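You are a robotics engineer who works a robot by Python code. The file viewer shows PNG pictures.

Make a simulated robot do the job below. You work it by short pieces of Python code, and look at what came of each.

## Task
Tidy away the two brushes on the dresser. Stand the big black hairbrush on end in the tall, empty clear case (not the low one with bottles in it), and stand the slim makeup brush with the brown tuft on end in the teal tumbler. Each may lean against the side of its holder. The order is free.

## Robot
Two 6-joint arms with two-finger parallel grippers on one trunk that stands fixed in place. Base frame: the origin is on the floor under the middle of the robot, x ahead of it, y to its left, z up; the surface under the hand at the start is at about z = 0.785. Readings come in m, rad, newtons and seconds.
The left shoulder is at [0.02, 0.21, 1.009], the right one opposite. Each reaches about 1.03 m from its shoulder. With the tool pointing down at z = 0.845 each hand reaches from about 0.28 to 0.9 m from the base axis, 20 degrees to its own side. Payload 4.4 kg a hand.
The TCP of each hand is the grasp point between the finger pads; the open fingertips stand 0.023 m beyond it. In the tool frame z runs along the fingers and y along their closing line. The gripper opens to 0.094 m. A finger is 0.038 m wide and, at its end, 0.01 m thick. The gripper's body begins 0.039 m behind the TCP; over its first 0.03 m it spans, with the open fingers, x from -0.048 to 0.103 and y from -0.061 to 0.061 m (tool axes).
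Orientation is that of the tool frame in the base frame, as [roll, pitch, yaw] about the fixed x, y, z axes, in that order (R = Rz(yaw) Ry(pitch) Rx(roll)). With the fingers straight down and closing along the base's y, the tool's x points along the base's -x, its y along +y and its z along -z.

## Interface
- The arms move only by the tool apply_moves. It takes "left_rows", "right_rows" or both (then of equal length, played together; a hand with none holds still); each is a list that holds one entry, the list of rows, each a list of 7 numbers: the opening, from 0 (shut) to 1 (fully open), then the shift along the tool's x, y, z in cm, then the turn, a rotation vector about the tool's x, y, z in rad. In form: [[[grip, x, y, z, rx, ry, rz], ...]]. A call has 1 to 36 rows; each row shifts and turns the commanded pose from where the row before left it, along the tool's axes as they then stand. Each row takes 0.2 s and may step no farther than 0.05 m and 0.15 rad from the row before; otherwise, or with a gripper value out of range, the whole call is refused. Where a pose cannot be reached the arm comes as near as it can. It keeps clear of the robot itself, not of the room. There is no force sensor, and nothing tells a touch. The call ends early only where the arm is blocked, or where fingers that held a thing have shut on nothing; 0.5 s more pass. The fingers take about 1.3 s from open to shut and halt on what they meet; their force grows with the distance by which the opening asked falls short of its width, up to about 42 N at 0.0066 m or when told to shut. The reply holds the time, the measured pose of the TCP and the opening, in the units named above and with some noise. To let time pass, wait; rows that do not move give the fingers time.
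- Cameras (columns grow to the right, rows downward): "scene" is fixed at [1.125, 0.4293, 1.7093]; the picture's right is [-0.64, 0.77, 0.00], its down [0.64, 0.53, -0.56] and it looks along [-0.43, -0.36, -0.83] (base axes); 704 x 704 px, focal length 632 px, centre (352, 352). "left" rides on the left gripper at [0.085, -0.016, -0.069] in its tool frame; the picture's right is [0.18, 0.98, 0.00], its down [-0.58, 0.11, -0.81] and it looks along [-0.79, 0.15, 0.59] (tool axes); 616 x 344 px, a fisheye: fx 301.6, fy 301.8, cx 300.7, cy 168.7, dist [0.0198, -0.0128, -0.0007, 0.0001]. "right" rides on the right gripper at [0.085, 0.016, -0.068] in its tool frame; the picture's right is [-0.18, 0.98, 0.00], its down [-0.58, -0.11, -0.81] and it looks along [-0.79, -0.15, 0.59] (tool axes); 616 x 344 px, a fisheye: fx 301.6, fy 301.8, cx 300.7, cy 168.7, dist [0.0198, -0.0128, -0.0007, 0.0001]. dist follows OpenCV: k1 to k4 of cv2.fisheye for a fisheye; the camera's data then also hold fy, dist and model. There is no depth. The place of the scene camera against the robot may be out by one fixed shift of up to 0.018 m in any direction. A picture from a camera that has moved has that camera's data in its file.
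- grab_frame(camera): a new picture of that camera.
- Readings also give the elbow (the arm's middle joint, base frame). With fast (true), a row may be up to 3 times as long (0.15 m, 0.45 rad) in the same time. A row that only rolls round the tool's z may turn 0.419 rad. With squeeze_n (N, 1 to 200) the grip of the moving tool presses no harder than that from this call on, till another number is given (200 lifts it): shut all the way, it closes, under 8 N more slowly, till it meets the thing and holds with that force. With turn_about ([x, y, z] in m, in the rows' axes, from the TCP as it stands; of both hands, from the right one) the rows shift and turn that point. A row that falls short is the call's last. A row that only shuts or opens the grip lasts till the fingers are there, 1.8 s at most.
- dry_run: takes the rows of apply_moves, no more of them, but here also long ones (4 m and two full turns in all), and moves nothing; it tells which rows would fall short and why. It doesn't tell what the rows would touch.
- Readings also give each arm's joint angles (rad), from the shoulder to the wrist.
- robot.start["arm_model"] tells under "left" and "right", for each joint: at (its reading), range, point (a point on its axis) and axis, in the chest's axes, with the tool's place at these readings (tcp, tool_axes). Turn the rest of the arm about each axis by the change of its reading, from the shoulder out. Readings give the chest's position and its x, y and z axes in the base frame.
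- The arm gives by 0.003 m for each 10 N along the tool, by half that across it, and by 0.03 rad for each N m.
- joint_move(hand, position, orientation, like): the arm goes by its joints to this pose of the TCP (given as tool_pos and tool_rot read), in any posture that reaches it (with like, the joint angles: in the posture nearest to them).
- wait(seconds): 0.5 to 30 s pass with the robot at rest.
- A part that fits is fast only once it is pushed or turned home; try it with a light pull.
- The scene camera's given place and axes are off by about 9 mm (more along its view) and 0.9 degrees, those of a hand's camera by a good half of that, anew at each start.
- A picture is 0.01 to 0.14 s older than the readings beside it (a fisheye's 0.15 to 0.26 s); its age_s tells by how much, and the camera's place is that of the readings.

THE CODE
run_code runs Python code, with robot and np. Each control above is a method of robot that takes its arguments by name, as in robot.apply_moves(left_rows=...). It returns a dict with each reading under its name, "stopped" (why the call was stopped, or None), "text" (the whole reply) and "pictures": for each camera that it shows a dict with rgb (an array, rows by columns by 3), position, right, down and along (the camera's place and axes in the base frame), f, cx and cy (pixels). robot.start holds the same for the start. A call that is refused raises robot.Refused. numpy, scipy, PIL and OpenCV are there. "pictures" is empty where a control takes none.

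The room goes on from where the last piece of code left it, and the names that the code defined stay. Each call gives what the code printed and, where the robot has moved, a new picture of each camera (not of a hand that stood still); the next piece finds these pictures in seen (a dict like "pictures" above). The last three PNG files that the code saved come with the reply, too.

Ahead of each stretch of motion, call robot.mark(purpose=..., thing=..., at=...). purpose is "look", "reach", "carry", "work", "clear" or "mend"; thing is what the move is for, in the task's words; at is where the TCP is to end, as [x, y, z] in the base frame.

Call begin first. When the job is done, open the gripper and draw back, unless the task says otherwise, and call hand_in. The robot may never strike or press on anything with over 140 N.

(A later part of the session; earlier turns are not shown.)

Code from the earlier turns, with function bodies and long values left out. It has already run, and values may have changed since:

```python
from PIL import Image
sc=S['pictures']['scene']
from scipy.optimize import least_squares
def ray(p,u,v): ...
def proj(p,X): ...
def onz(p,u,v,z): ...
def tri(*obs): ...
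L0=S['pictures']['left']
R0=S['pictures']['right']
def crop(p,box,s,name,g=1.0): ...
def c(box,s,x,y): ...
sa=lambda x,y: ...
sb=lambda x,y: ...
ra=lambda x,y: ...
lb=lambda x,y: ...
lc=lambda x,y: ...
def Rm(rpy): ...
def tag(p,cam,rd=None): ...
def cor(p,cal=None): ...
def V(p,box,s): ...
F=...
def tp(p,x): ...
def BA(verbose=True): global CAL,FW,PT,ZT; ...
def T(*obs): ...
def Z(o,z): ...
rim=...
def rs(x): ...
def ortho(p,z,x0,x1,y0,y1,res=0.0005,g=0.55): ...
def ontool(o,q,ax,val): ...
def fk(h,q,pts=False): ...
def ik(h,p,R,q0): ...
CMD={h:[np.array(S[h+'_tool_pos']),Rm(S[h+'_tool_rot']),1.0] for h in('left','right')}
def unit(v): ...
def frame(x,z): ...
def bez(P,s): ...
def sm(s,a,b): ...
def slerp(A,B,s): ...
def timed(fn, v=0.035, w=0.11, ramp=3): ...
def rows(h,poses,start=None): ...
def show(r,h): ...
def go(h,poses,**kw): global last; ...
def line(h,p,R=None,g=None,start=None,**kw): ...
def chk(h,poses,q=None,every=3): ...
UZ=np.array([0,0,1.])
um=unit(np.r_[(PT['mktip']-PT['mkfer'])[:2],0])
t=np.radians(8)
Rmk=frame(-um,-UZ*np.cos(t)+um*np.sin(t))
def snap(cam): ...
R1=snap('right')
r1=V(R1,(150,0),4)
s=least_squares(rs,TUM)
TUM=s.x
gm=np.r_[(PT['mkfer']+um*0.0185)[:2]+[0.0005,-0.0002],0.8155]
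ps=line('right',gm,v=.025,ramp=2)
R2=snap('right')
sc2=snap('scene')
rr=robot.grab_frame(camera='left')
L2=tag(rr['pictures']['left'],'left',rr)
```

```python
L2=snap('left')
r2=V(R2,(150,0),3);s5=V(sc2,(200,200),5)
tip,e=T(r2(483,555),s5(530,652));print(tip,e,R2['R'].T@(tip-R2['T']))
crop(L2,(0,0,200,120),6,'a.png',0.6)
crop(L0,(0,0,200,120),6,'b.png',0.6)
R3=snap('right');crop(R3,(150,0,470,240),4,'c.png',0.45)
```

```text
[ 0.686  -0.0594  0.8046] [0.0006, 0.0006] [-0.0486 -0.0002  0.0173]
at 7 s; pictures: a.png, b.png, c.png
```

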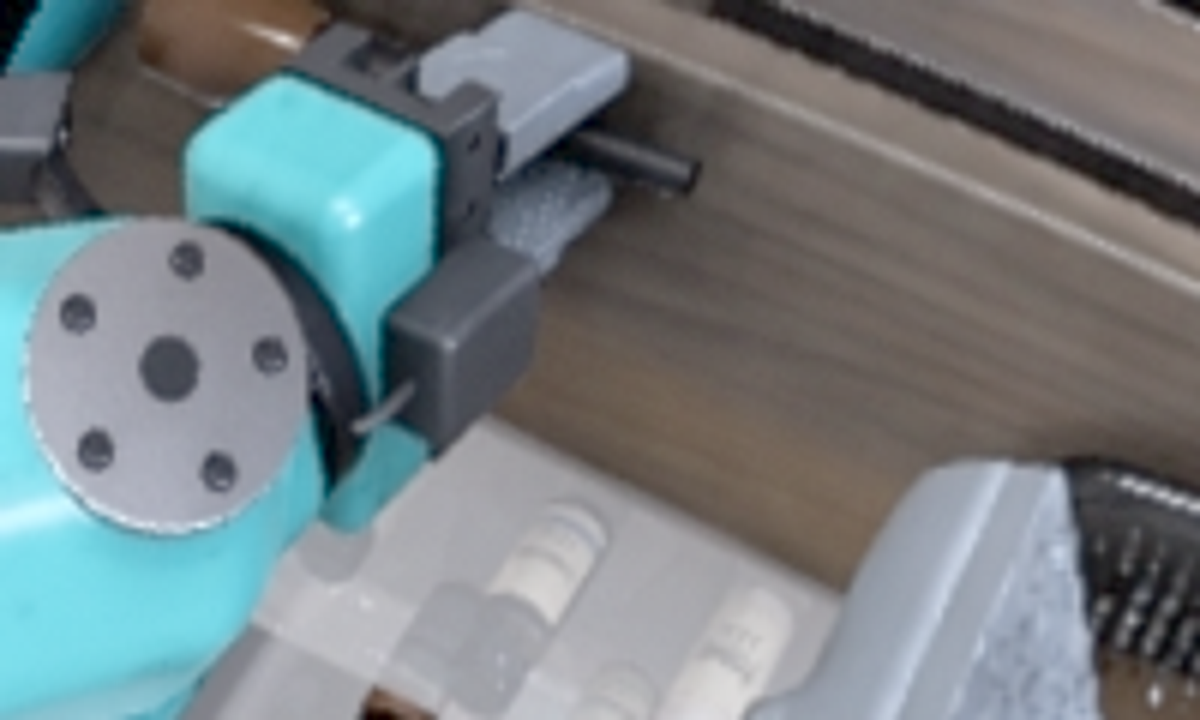

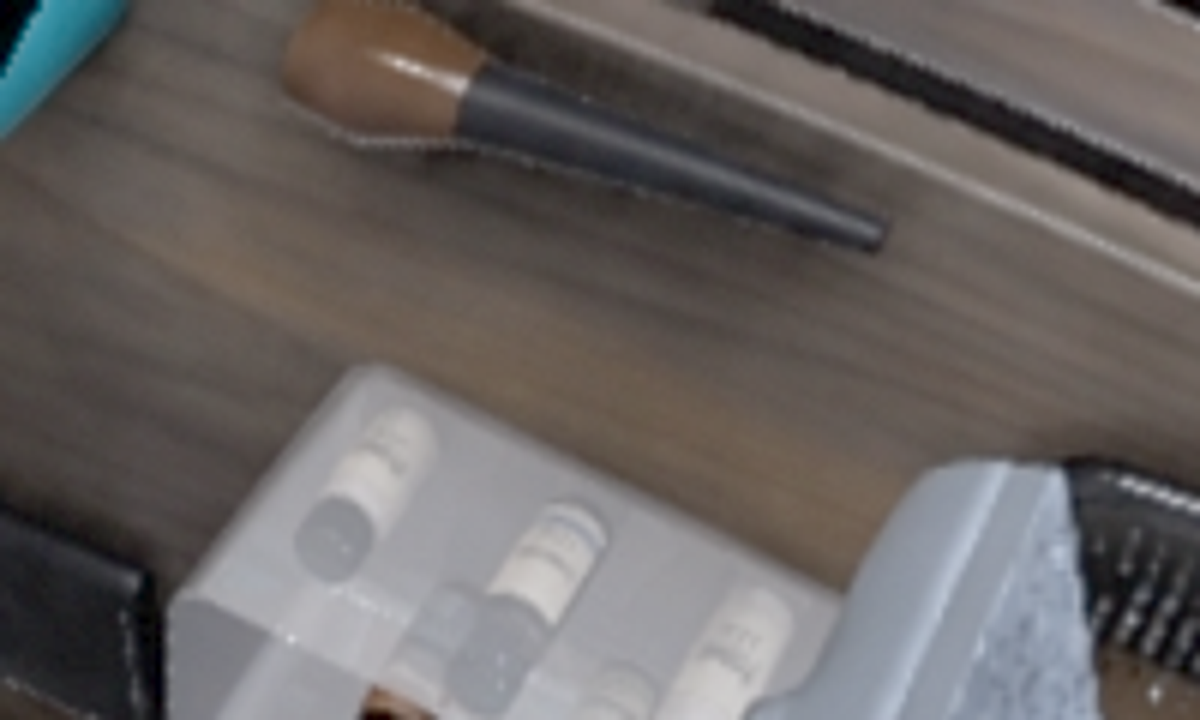

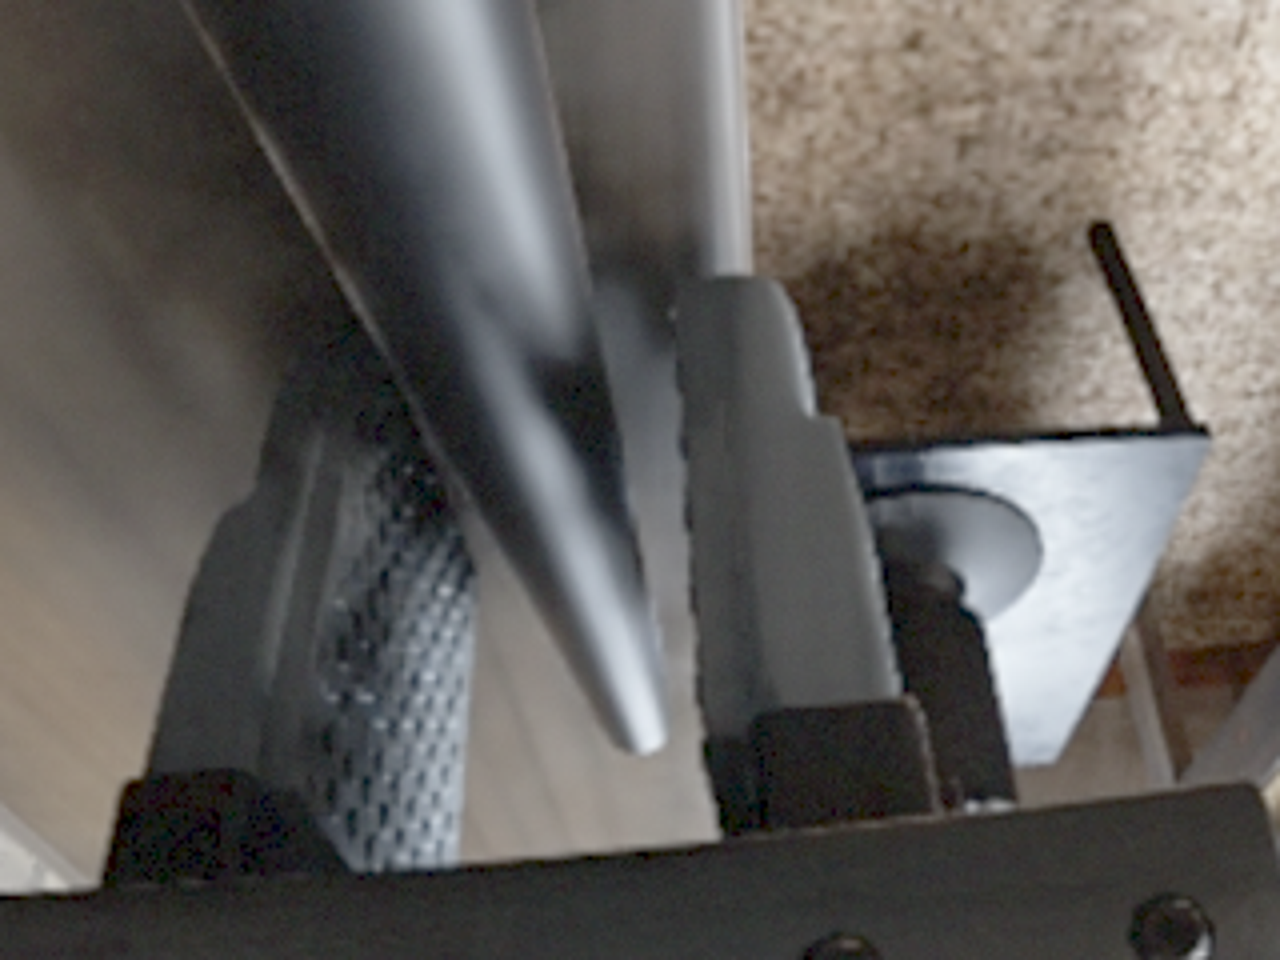

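```python
r3=V(R3,(150,0),4)
for a,b in [(r3(183,0),r3(533,0)),(r3(350,300),r3(592,300)),(r3(468,510),r3(630,510)),(r3(612,735),r3(667,735))]:
    A,B=Z(a,0.8046),Z(b,0.8046);print((A+B)/2,np.linalg.norm(A-B),R3['R'].T@(A-R3['T']),R3['R'].T@(B-R3['T']))
def side(ps,box,s,name,g=0.6):
    ims=[np.array(Image.fromarray((255*(p['rgb']/255.)**g).astype(np.uint8)).crop(box).resize(((box[2]-box[0])*s,(box[3]-box[1])*s),Image.BICUBIC)) for p in ps]
    if len(ims)==2: ims.append(np.clip(3*np.abs(ims[0].astype(int)-ims[1]),0,255).astype(np.uint8))
    Image.fromarray(np.hstack(ims)).save(name)
side([sc,sc2],(215,188,275,272),8,'a.png')
side([L0,L2],(0,0,60,40),8,'b.png')
l2=V(L2,(0,0),6);print(Z(l2(138,35),0.805),Z(l2(697,177),0.805))
```

```text
[ 0.6491 -0.1618  0.8046] 0.021808178974210796 [ 0.0622 -0.0117  0.0016] [0.0561 0.0092 0.0025]
[ 0.6588 -0.136   0.8046] 0.01861174041221171 [ 0.0341 -0.0104  0.0056] [0.0296 0.0076 0.0062]
[ 0.6688 -0.1095  0.8046] 0.015388975269768634 [ 0.0057 -0.0091  0.0096] [0.002  0.0059 0.0101]
[ 0.6861 -0.0616  0.8046] 0.007250313080483334 [-0.0457 -0.0046  0.0168] [-0.0475  0.0024  0.0171]
[ 0.6277 -0.2382  0.805 ] [ 0.6856 -0.0593  0.805 ]
at 7 s; pictures: a.png, b.png
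```

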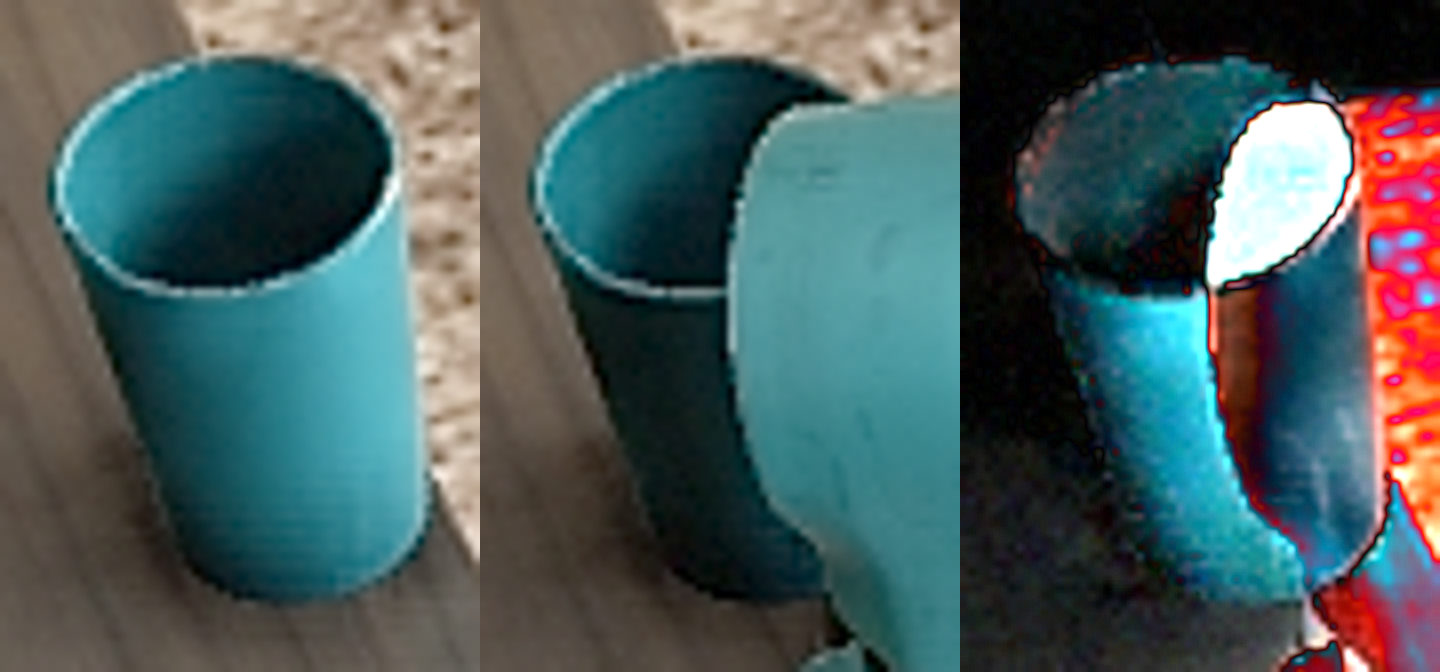

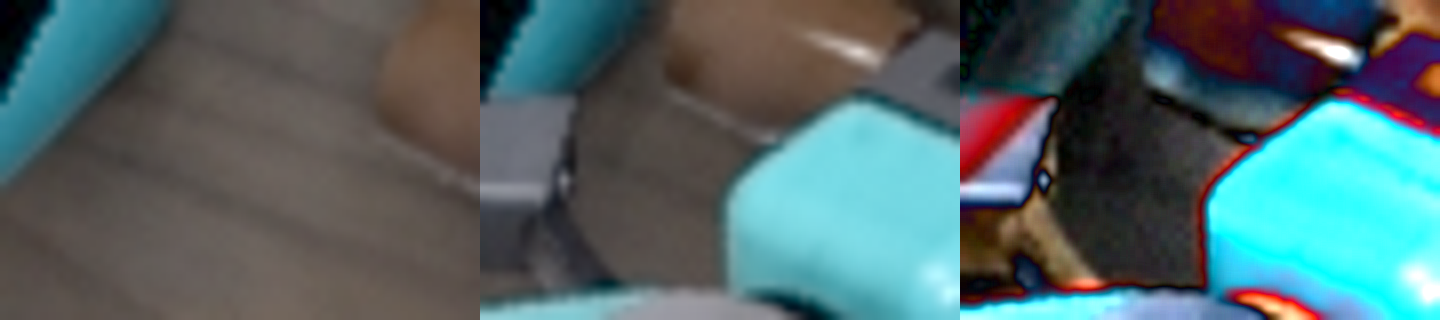

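```python
robot.mark(purpose="mend",thing="slim makeup brush with the brown tuft",at=gm.tolist())
r=go('right',[(gm,Rmk,0.0)],squeeze_n=7)
R4=snap('right');sc4=snap('scene')
side([R3,R4],(190,0,390,220),3,'a.png',0.45)
```

```text
t 7.3 stopped None pos [ 0.6682 -0.1067  0.8149] err [ 0.0003 -0.0017 -0.0006] [0.0009 0.0013 0.0045] grip 0.0274 q [-0.206  0.934  0.     1.703 -0.436  0.548 -0.637]
at 7 s; pictures: scene, a.png
```

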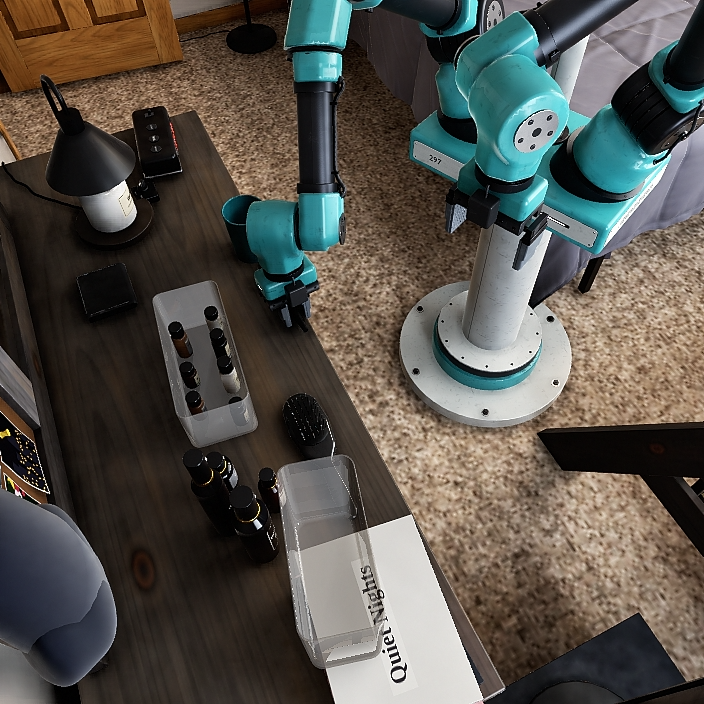

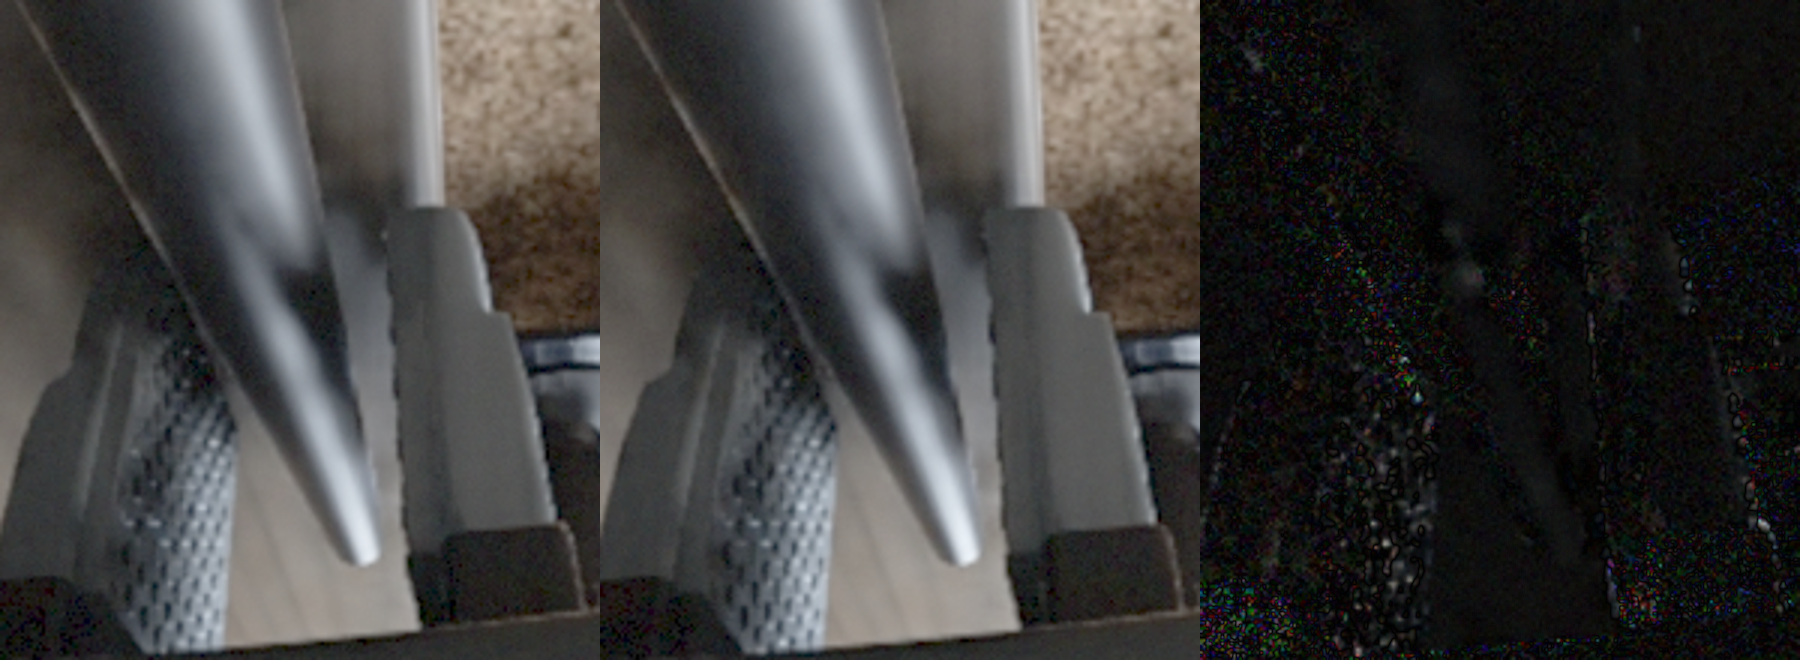

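```python
back=gm+um*0.041
robot.mark(purpose="mend",thing="slim makeup brush with the brown tuft",at=gm.tolist())
ps=line('right',back,v=.02,ramp=2)
ps.append((back,Rmk,0.47))
ps+=line('right',gm,start=ps[-1],v=.022,ramp=2)
r=go('right',ps)
R5=snap('right');sc5=snap('scene');L5=snap('left')
crop(R5,(150,0,470,240),3,'a.png',0.5)
crop(L5,(0,0,200,120),6,'b.png',0.6)
crop(sc5,(200,200,380,380),5,'c.png',0.6)
```

```text
t 9.9 stopped None pos [ 0.6686 -0.1054  0.8155] err [ 0.0007 -0.0004  0.    ] [0.0009 0.0013 0.0045] grip 0.0447 q [-0.208  0.932  0.     1.703 -0.436  0.55  -0.635]
at 10 s; pictures: scene, right, a.png, b.png, c.png
```

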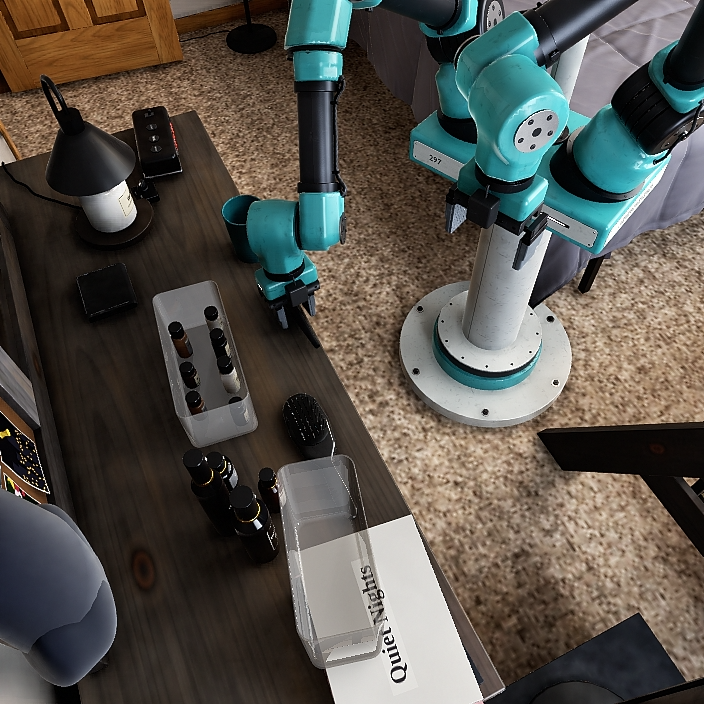

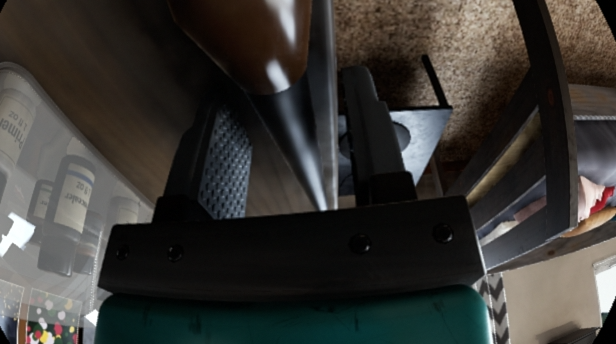

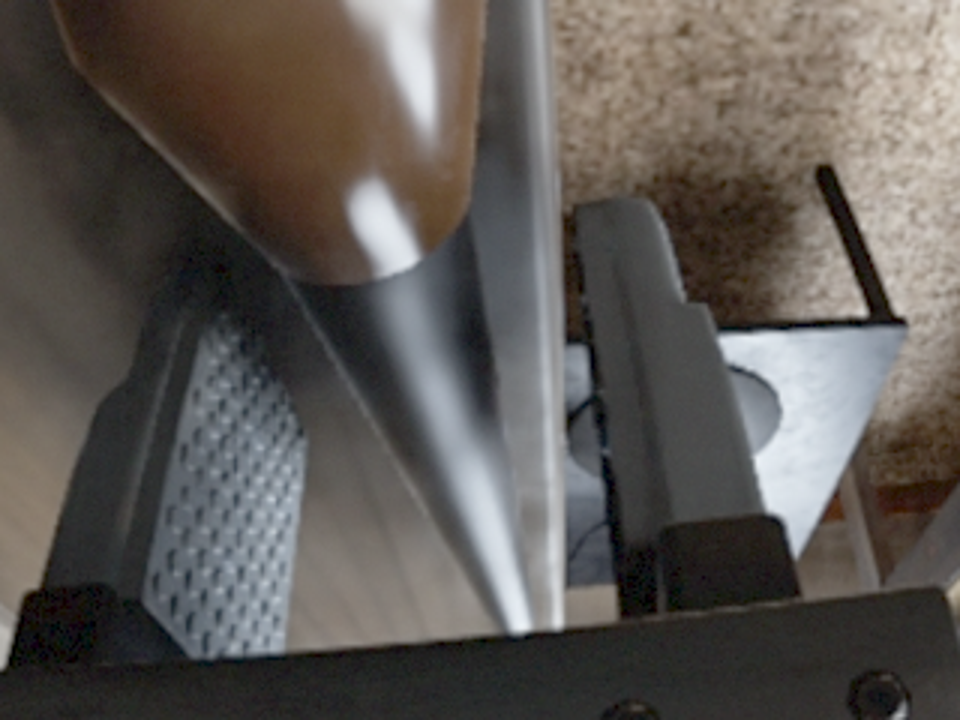

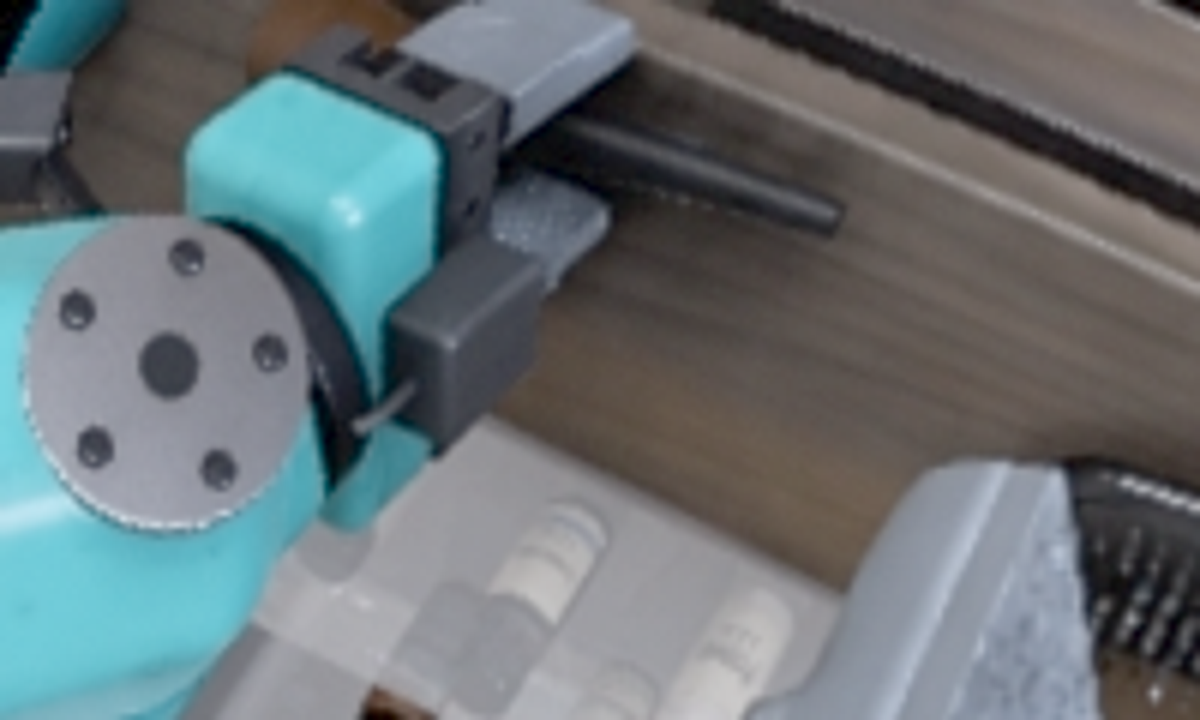

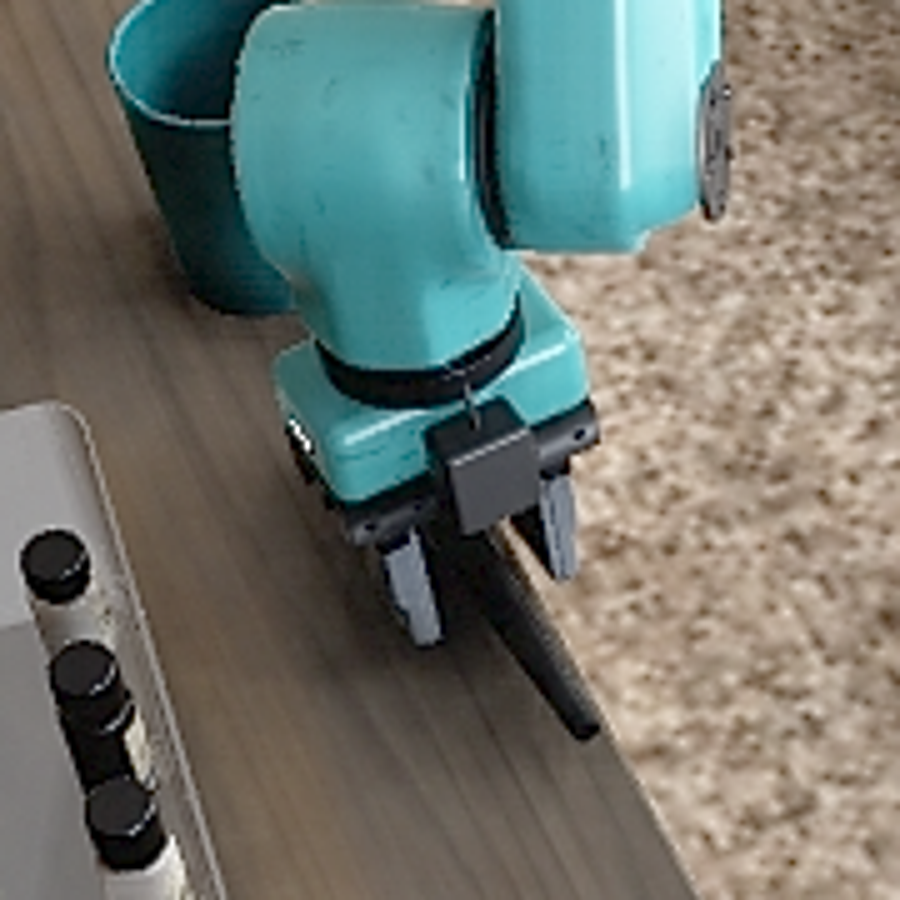

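```python
r=go('right',[(gm,Rmk,0.0)],squeeze_n=7)
R6=snap('right');sc6=snap('scene');L6=snap('left')
side([R5,R6],(170,0,400,220),2,'a.png',0.5)
crop(L6,(0,0,200,120),6,'b.png',0.6)
crop(sc6,(200,200,380,380),5,'c.png',0.6)
```

```text
t 11.5 stopped None pos [ 0.6686 -0.1054  0.8154] err [ 0.0007 -0.0004 -0.0001] [0.0009 0.0013 0.0045] grip 0.0277 q [-0.208  0.932  0.     1.703 -0.436  0.55  -0.635]
at 12 s; pictures: scene, right, a.png, b.png, c.png
```

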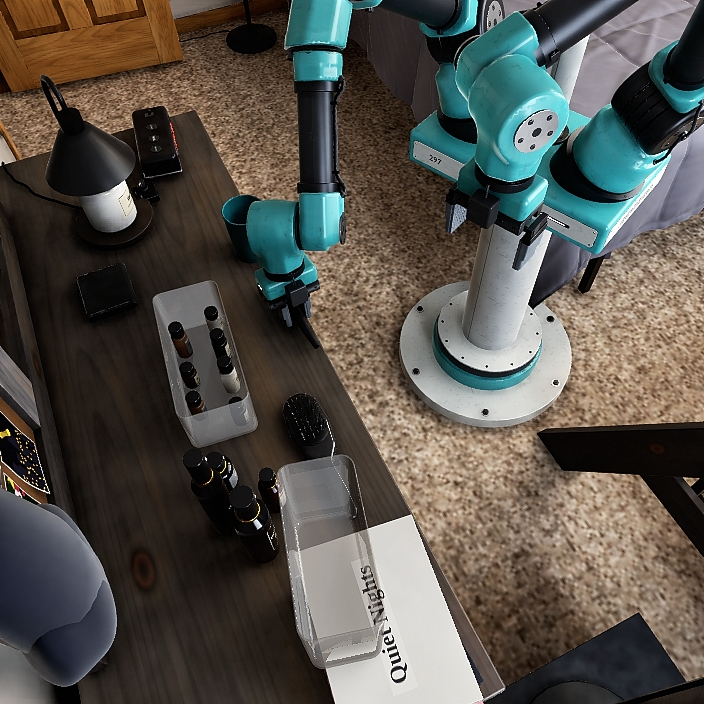

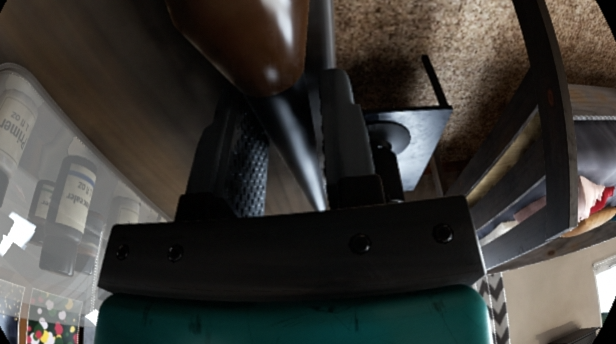

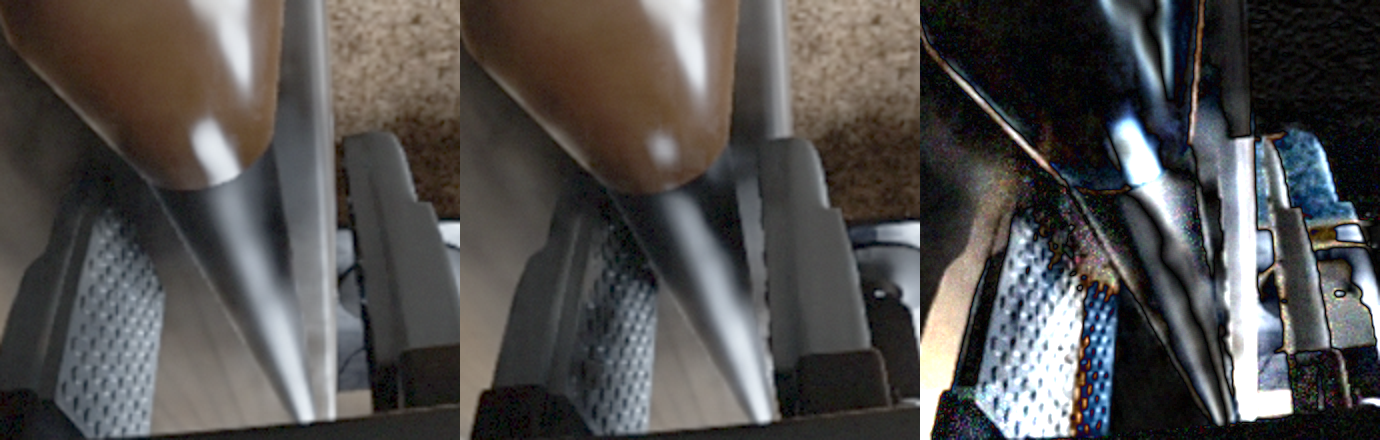

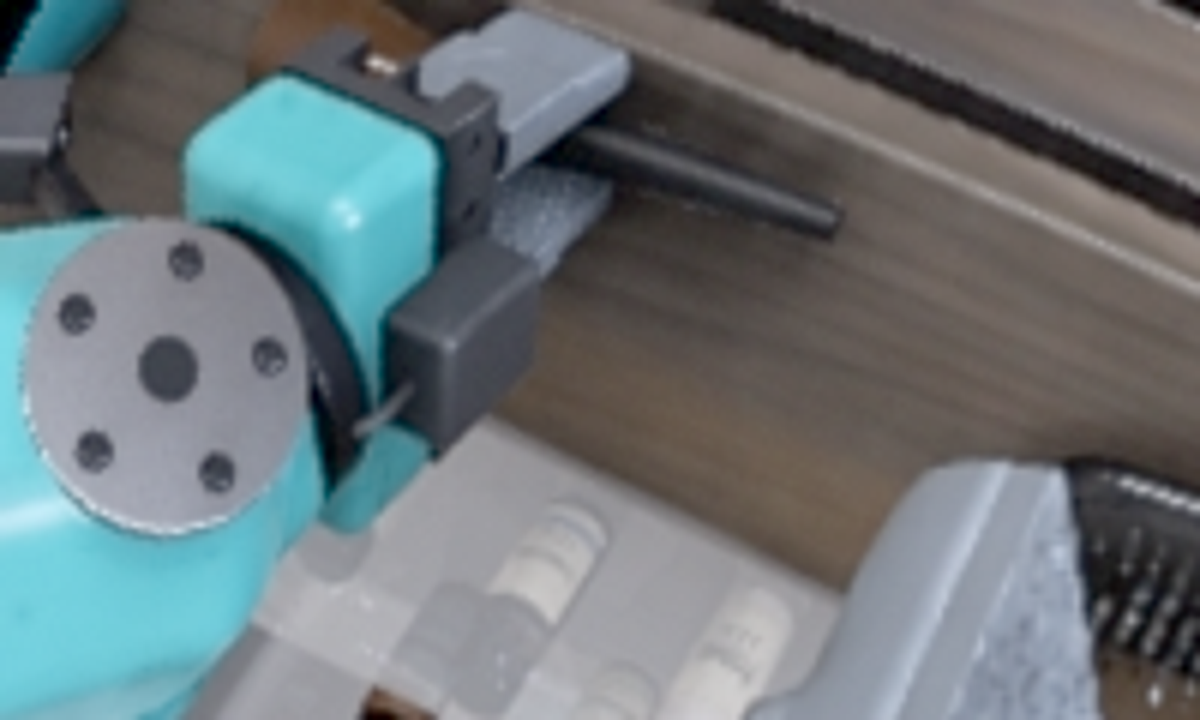

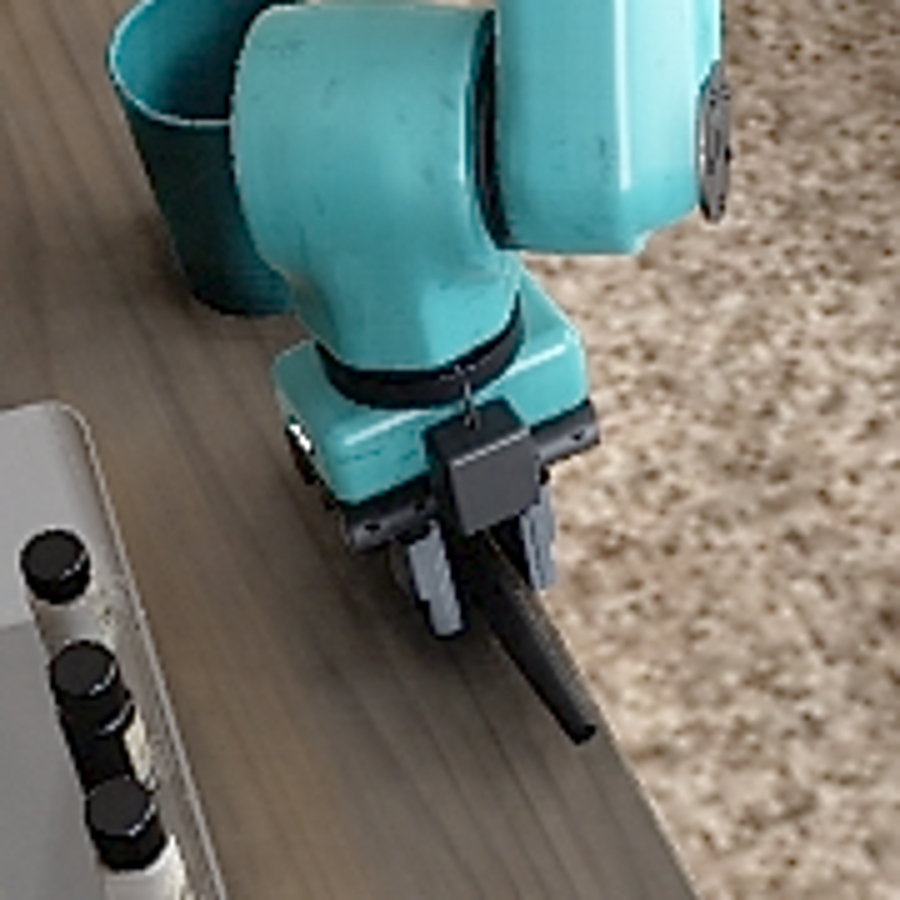

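```python
s5=V(sc6,(200,200),5);l2=V(L6,(0,0),6)
tip,e=T(s5(584,734),l2(837,222));print(tip,e,R6['R'].T@(tip-R6['T']))
tipT=np.array([-0.090,0,0.023]);axT=np.array([np.cos(t),0,-np.sin(t)])
def pose_for(foot,axis,az,footT,axT):
    h=np.array([np.cos(az),np.sin(az),0]);axis=unit(axis)
    n=unit(h-(h@axis)*axis);Bw=np.stack([axis,np.cross(n,axis),n],1)
    nT=unit(UZ-(UZ@axT)*axT);Bt=np.stack([axT,np.cross(nT,axT),nT],1)
    R=Bw@Bt.T;return np.array(foot)-R@footT,R
azm=np.radians(-100)
pA,RA=pose_for([TUM[0],TUM[1],TUM[2]+0.025],UZ,azm,tipT,axT)
p0,Ra,_=CMD['right']
path=timed(lambda s:(bez([p0,p0+[0,0,.2],pA+[0.01,0.03,.07],pA],s),slerp(Ra,RA,sm(s,.02,.85)),0.0),v=.035,w=.13)
print(len(path),pA);chk('right',path)
def tumd(P):
    r=np.linalg.norm(P[:,:2]-TUM[:2],axis=1);return np.hypot(np.maximum(r-.04,0),np.maximum(P[:,2]-TUM[2],0)).min()
for p,R,g in path[::2]:
    B=p+(tipT+np.outer(np.linspace(0,.19,20),axT))@R.T;C=p+np.array([[.103,y,z] for y in(-.02,.016,.04) for z in(-.04,-.1)])@R.T
    print(B[0],'brush %.3f cam %.3f'%(tumd(B),tumd(C)))
print(robot.dry_run(right_rows=[rows('right',path)])['text'])
```

```text
[ 0.6991 -0.0219  0.8039] [0.0005, 0.0005] [-0.0864  0.0005  0.0238]
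20 [ 0.6025 -0.2716  1.0146]
0 [ 0.6679 -0.105   0.8212] [-0.21  0.92  1.71 -0.44  0.55 -0.62] dq 0.01 err 0.0000
3 [ 0.6647 -0.1129  0.8944] [-0.26  0.83  1.69 -0.47  0.74 -0.6 ] dq 0.09 err 0.0000
6 [ 0.6565 -0.1333  0.9559] [-0.32  0.79  1.66 -0.63  1.06 -0.5 ] dq 0.11 err 0.0000
9 [ 0.6466 -0.1579  0.9959] [-0.35  0.79  1.64 -0.8   1.36 -0.46] dq 0.10 err 0.0000
12 [ 0.6354 -0.1859  1.0235] [-0.35  0.81  1.68 -0.98  1.63 -0.44] dq 0.09 err 0.0000
15 [ 0.6217 -0.2207  1.0399] [-0.31  0.83  1.76 -1.17  1.87 -0.42] dq 0.07 err 0.0000
18 [ 0.6034 -0.2691  1.0197] [-0.22  0.83  1.89 -1.29  1.92 -0.36] dq 0.03 err 0.0000
19 [ 0.6025 -0.2716  1.0146] [-0.22  0.83  1.89 -1.29  1.92 -0.35] dq 0.01 err 0.0000
[ 0.7005 -0.0186  0.811 ] brush 0.051 cam 0.036
[ 0.6989 -0.0219  0.8526] brush 0.048 cam 0.040
[ 0.6924 -0.0354  0.8915] brush 0.046 cam 0.074
[ 0.6832 -0.0562  0.9115] brush 0.089 cam 0.126
[ 0.6722 -0.0831  0.9229] brush 0.119 cam 0.171
[ 0.6598 -0.1153  0.9307] brush 0.124 cam 0.207
[ 0.6462 -0.1525  0.9375] brush 0.104 cam 0.234
[ 0.6315 -0.1943  0.9442] brush 0.071 cam 0.251
[ 0.6145 -0.2436  0.9482] brush 0.051 cam 0.254
[ 0.6016 -0.2792  0.9273] brush 0.030 cam 0.230
every row is in reach
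at 12 s; pictures: scene
```

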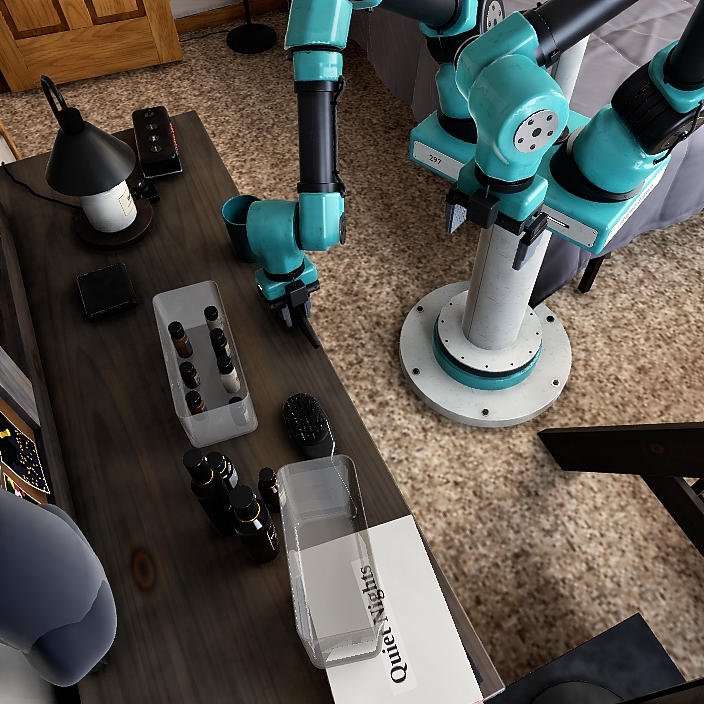

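```python
tipT=np.array([-0.088,0,0.0235]);azm=np.radians(-88)
pA,RA=pose_for([TUM[0],TUM[1],TUM[2]+0.02],UZ,azm,tipT,axT)
path=timed(lambda s:(bez([p0,p0+[0,0,.2],pA+[0.01,0.03,.07],pA],s),slerp(Ra,RA,sm(s,.02,.88)),0.0),v=.035,w=.13)
chk('right',path,every=6)
robot.mark(purpose="carry",thing="slim makeup brush with the brown tuft",at=[float(pA[0]),float(pA[1]),0.922])
r=go('right',path,squeeze_n=14)
R7=snap('right');sc7=snap('scene');L7=snap('left')
crop(R7,(150,0,470,240),3,'a.png',0.5)
crop(L7,(0,0,200,344),3,'b.png',0.6)
crop(sc7,(170,90,330,280),6,'c.png',0.6)
```

```text
0 [ 0.6679 -0.105   0.8213] [-0.21  0.92  1.71 -0.44  0.55 -0.62] dq 0.01 err 0.0000
6 [ 0.6555 -0.1343  0.9568] [-0.32  0.77  1.7  -0.68  1.01 -0.5 ] dq 0.10 err 0.0000
12 [ 0.633  -0.1883  1.0216] [-0.35  0.77  1.78 -1.09  1.52 -0.44] dq 0.08 err 0.0000
18 [ 0.6012 -0.2682  1.0128] [-0.22  0.79  2.02 -1.47  1.83 -0.35] dq 0.03 err 0.0000
19 [ 0.6004 -0.2707  1.0077] [-0.21  0.79  2.02 -1.47  1.83 -0.34] dq 0.01 err 0.0000
t 15.9 stopped None pos [ 0.5997 -0.2729  1.008 ] err [-0.0007 -0.0022  0.0003] [-0.0027 -0.0036  0.0022] grip 0.0276 q [-0.208  0.792  0.     2.026 -1.477  1.826 -0.339]
at 16 s; pictures: scene, right, a.png, b.png, c.png
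```

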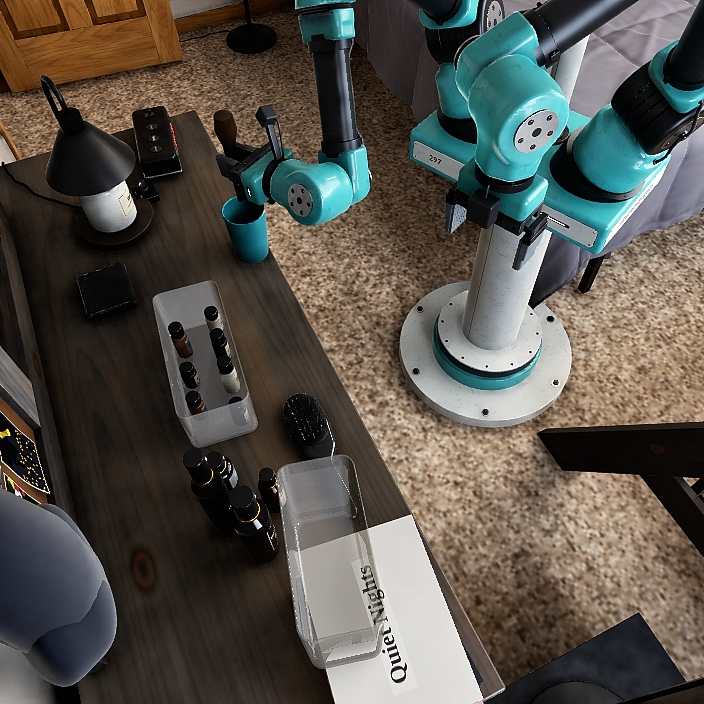

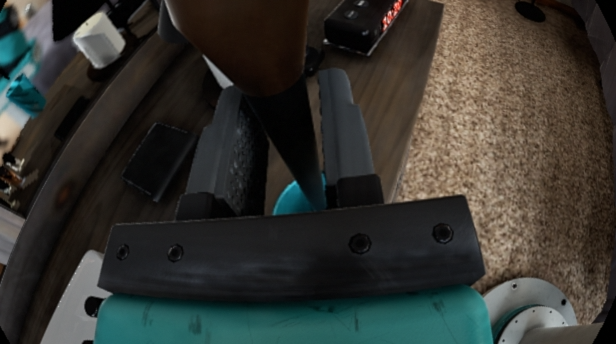

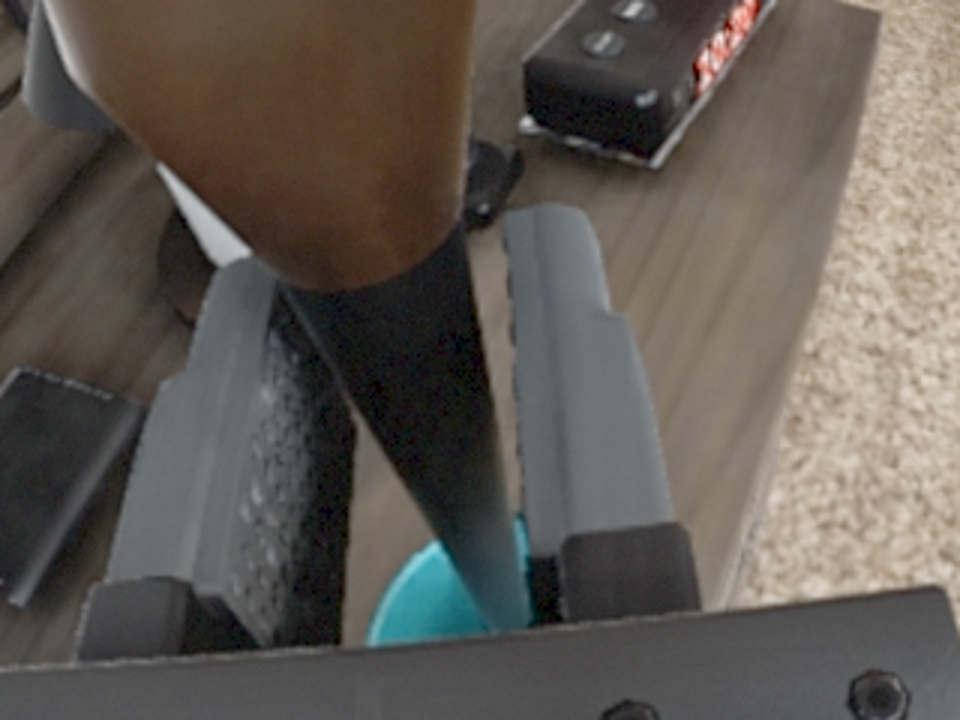

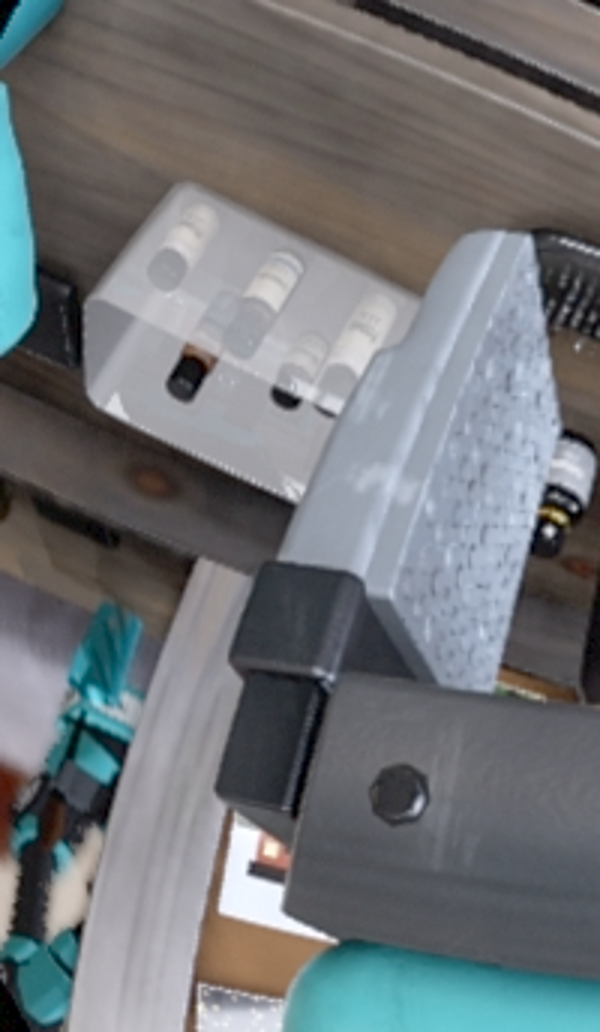

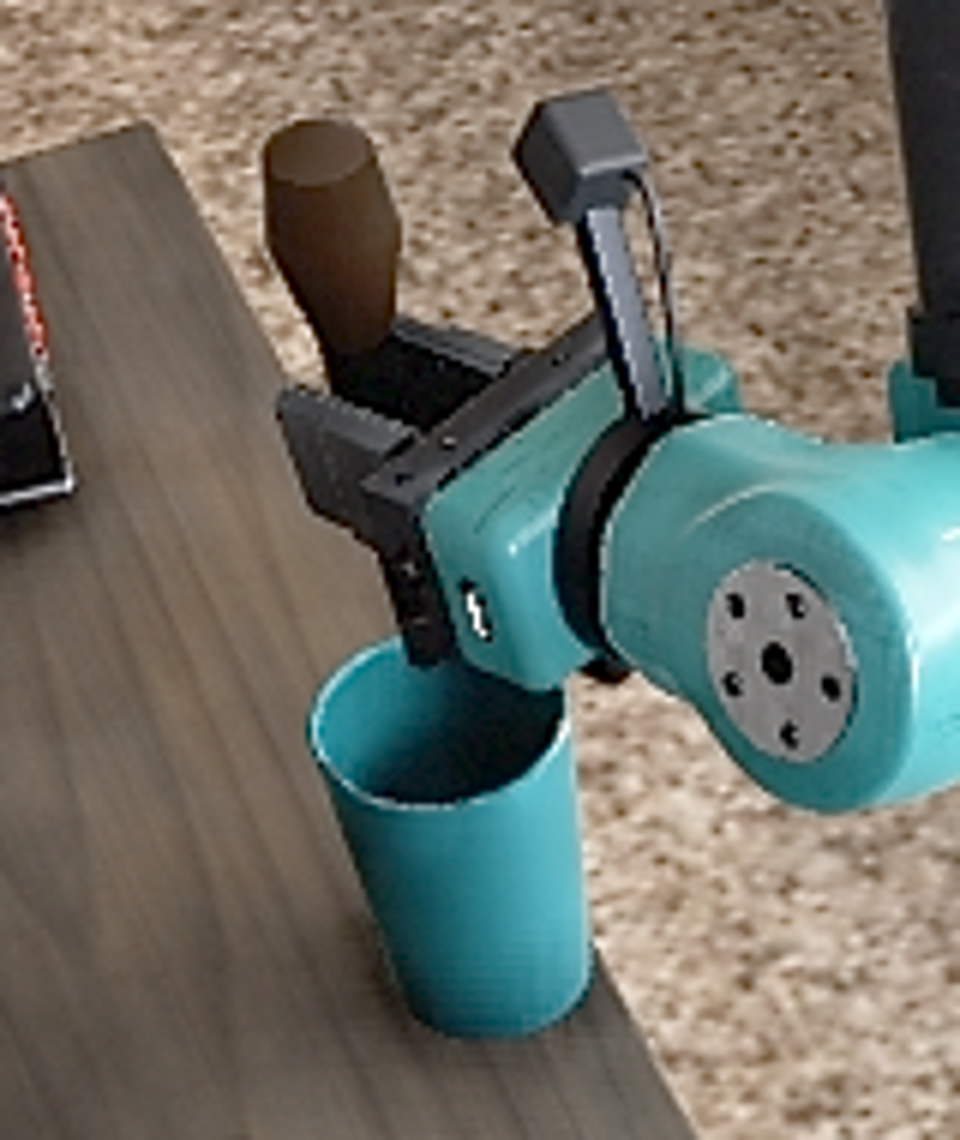

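```python
r7=V(R7,(150,0),3)
for o in [r7(368,640),r7(388,585),r7(435,542),r7(522,518)]: print(np.linalg.norm(Z(o,TUM[2])[:2]-TUM[:2]))
rim+=[r7(368,640),r7(388,585),r7(435,542),r7(522,518)]
s=least_squares(rs,TUM);print(s.x);TUM=s.x
def boxes(w):
    return [((-.019,.019),(w/2,w/2+.011),(-.005,.023)),((-.019,.019),(-w/2-.011,-w/2),(-.005,.023)),((-.021,.021),(w/2,w/2+.014),(-.049,-.0)),((-.021,.021),(-w/2-.014,-w/2),(-.049,-.0)),
            ((-.026,.026),(-.048,.048),(-.056,-.039)),((-.03,.03),(-.048,.048),(-.09,-.055)),((-.048,-.026),(-.016,.016),(-.08,-.048)),((-.036,.036),(-.036,.036),(-.13,-.09))]
def gclear(p,R,w,P):
    X=(P-p)@R;out=[]
    for b in boxes(w):
        b=np.array(b);d=np.maximum(np.maximum(b[:,0]-X,X-b[:,1]),0);out.append(np.linalg.norm(d,axis=1).min())
    return np.array(out)
an=np.linspace(0,2*np.pi,120)
TP=np.concatenate([np.c_[TUM[0]+(TUM[3]-.08*d)*np.cos(an),TUM[1]+(TUM[3]-.08*d)*np.sin(an),np.full(120,TUM[2]-d)] for d in np.arange(0,.04,.003)])
hm=np.array([np.cos(azm),np.sin(azm),0])
for lean in(0,5,8):
  for dep in(.066,.07,.074):
    l=np.radians(lean);ax=UZ*np.cos(l)+hm*np.sin(l)
    foot=TUM[:3]+hm*(0.05*np.tan(l)-0.001)-ax*dep
    p,R=pose_for(foot,ax,azm,tipT,axT);print(lean,dep,p,gclear(p,R,.028,TP),gclear(p,R,.055,TP)[:4])
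```

```text
0.04009870062806075
0.041454408039942665
0.040746769929312386
0.038768122701928
[ 0.601  -0.2816  0.8975  0.0398  0.0311]
0 0.066 [ 0.6006 -0.2695  0.922 ] [0.0102 0.0102 0.0054 0.0054 0.0151 0.0309 0.0239 0.0659] [0.0024 0.0025 0.0036 0.0036]
0 0.07 [ 0.6006 -0.2695  0.918 ] [0.0084 0.0083 0.0015 0.0016 0.0144 0.0304 0.0234 0.0654] [0.0005 0.0005 0.     0.    ]
0 0.074 [ 0.6006 -0.2695  0.914 ] [0.0079 0.0079 0.     0.     0.0138 0.0298 0.0236 0.0648] [0. 0. 0. 0.]
5 0.066 [ 0.6008 -0.2761  0.9228] [0.0119 0.0119 0.0085 0.0085 0.0129 0.0274 0.0203 0.0623] [0.0017 0.0018 0.0048 0.0049]
5 0.07 [ 0.6008 -0.2757  0.9188] [0.0113 0.0113 0.0047 0.0047 0.011  0.0267 0.0197 0.0617] [0.     0.     0.0008 0.0009]
5 0.074 [ 0.6008 -0.2754  0.9149] [0.0105 0.0105 0.0009 0.001  0.0102 0.0262 0.0192 0.0612] [0. 0. 0. 0.]
8 0.066 [ 0.6009 -0.2801  0.9233] [0.0105 0.0105 0.0106 0.0106 0.0131 0.0258 0.0183 0.0603] [0.0013 0.0011 0.0056 0.0055]
8 0.07 [ 0.6009 -0.2795  0.9193] [0.0102 0.0102 0.0069 0.0068 0.0102 0.0248 0.0177 0.0597] [0.     0.     0.0017 0.0018]
8 0.074 [ 0.6009 -0.279   0.9153] [0.0099 0.0099 0.0031 0.0031 0.0083 0.0242 0.0172 0.0592] [0. 0. 0. 0.]
at 16 s; pictures: none, as the robot has not moved
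```

```python
l=np.radians(4);ax=UZ*np.cos(l)+hm*np.sin(l)
pB,RB=pose_for(TUM[:3]+hm*0.001-ax*0.0645,ax,azm,tipT,axT);print(gclear(pB,RB,.052,TP))
robot.mark(purpose="carry",thing="slim makeup brush with the brown tuft",at=pB.tolist())
ps=line('right',pB,RB,v=.02,ramp=2)
ps+=[(pB,RB,w/.094) for w in(.030,.034,.038,.042,.046,.052)]
r=go('right',ps)
R8=snap('right');sc8=snap('scene')
crop(R8,(150,0,470,240),3,'a.png',0.5)
crop(sc8,(170,110,330,280),6,'c.png',0.6)
```

```text
[0.0036 0.0037 0.0061 0.0061 0.0152 0.0298 0.0226 0.0646]
t 18.6 stopped None pos [ 0.6    -0.2751  0.9245] err [-0.0007 -0.0017  0.0003] [-0.0025 -0.0049 -0.003 ] grip 0.0517 q [-0.161  0.906  0.     2.023 -1.477  1.737 -0.222]
at 19 s; pictures: scene, right, a.png, c.png
```

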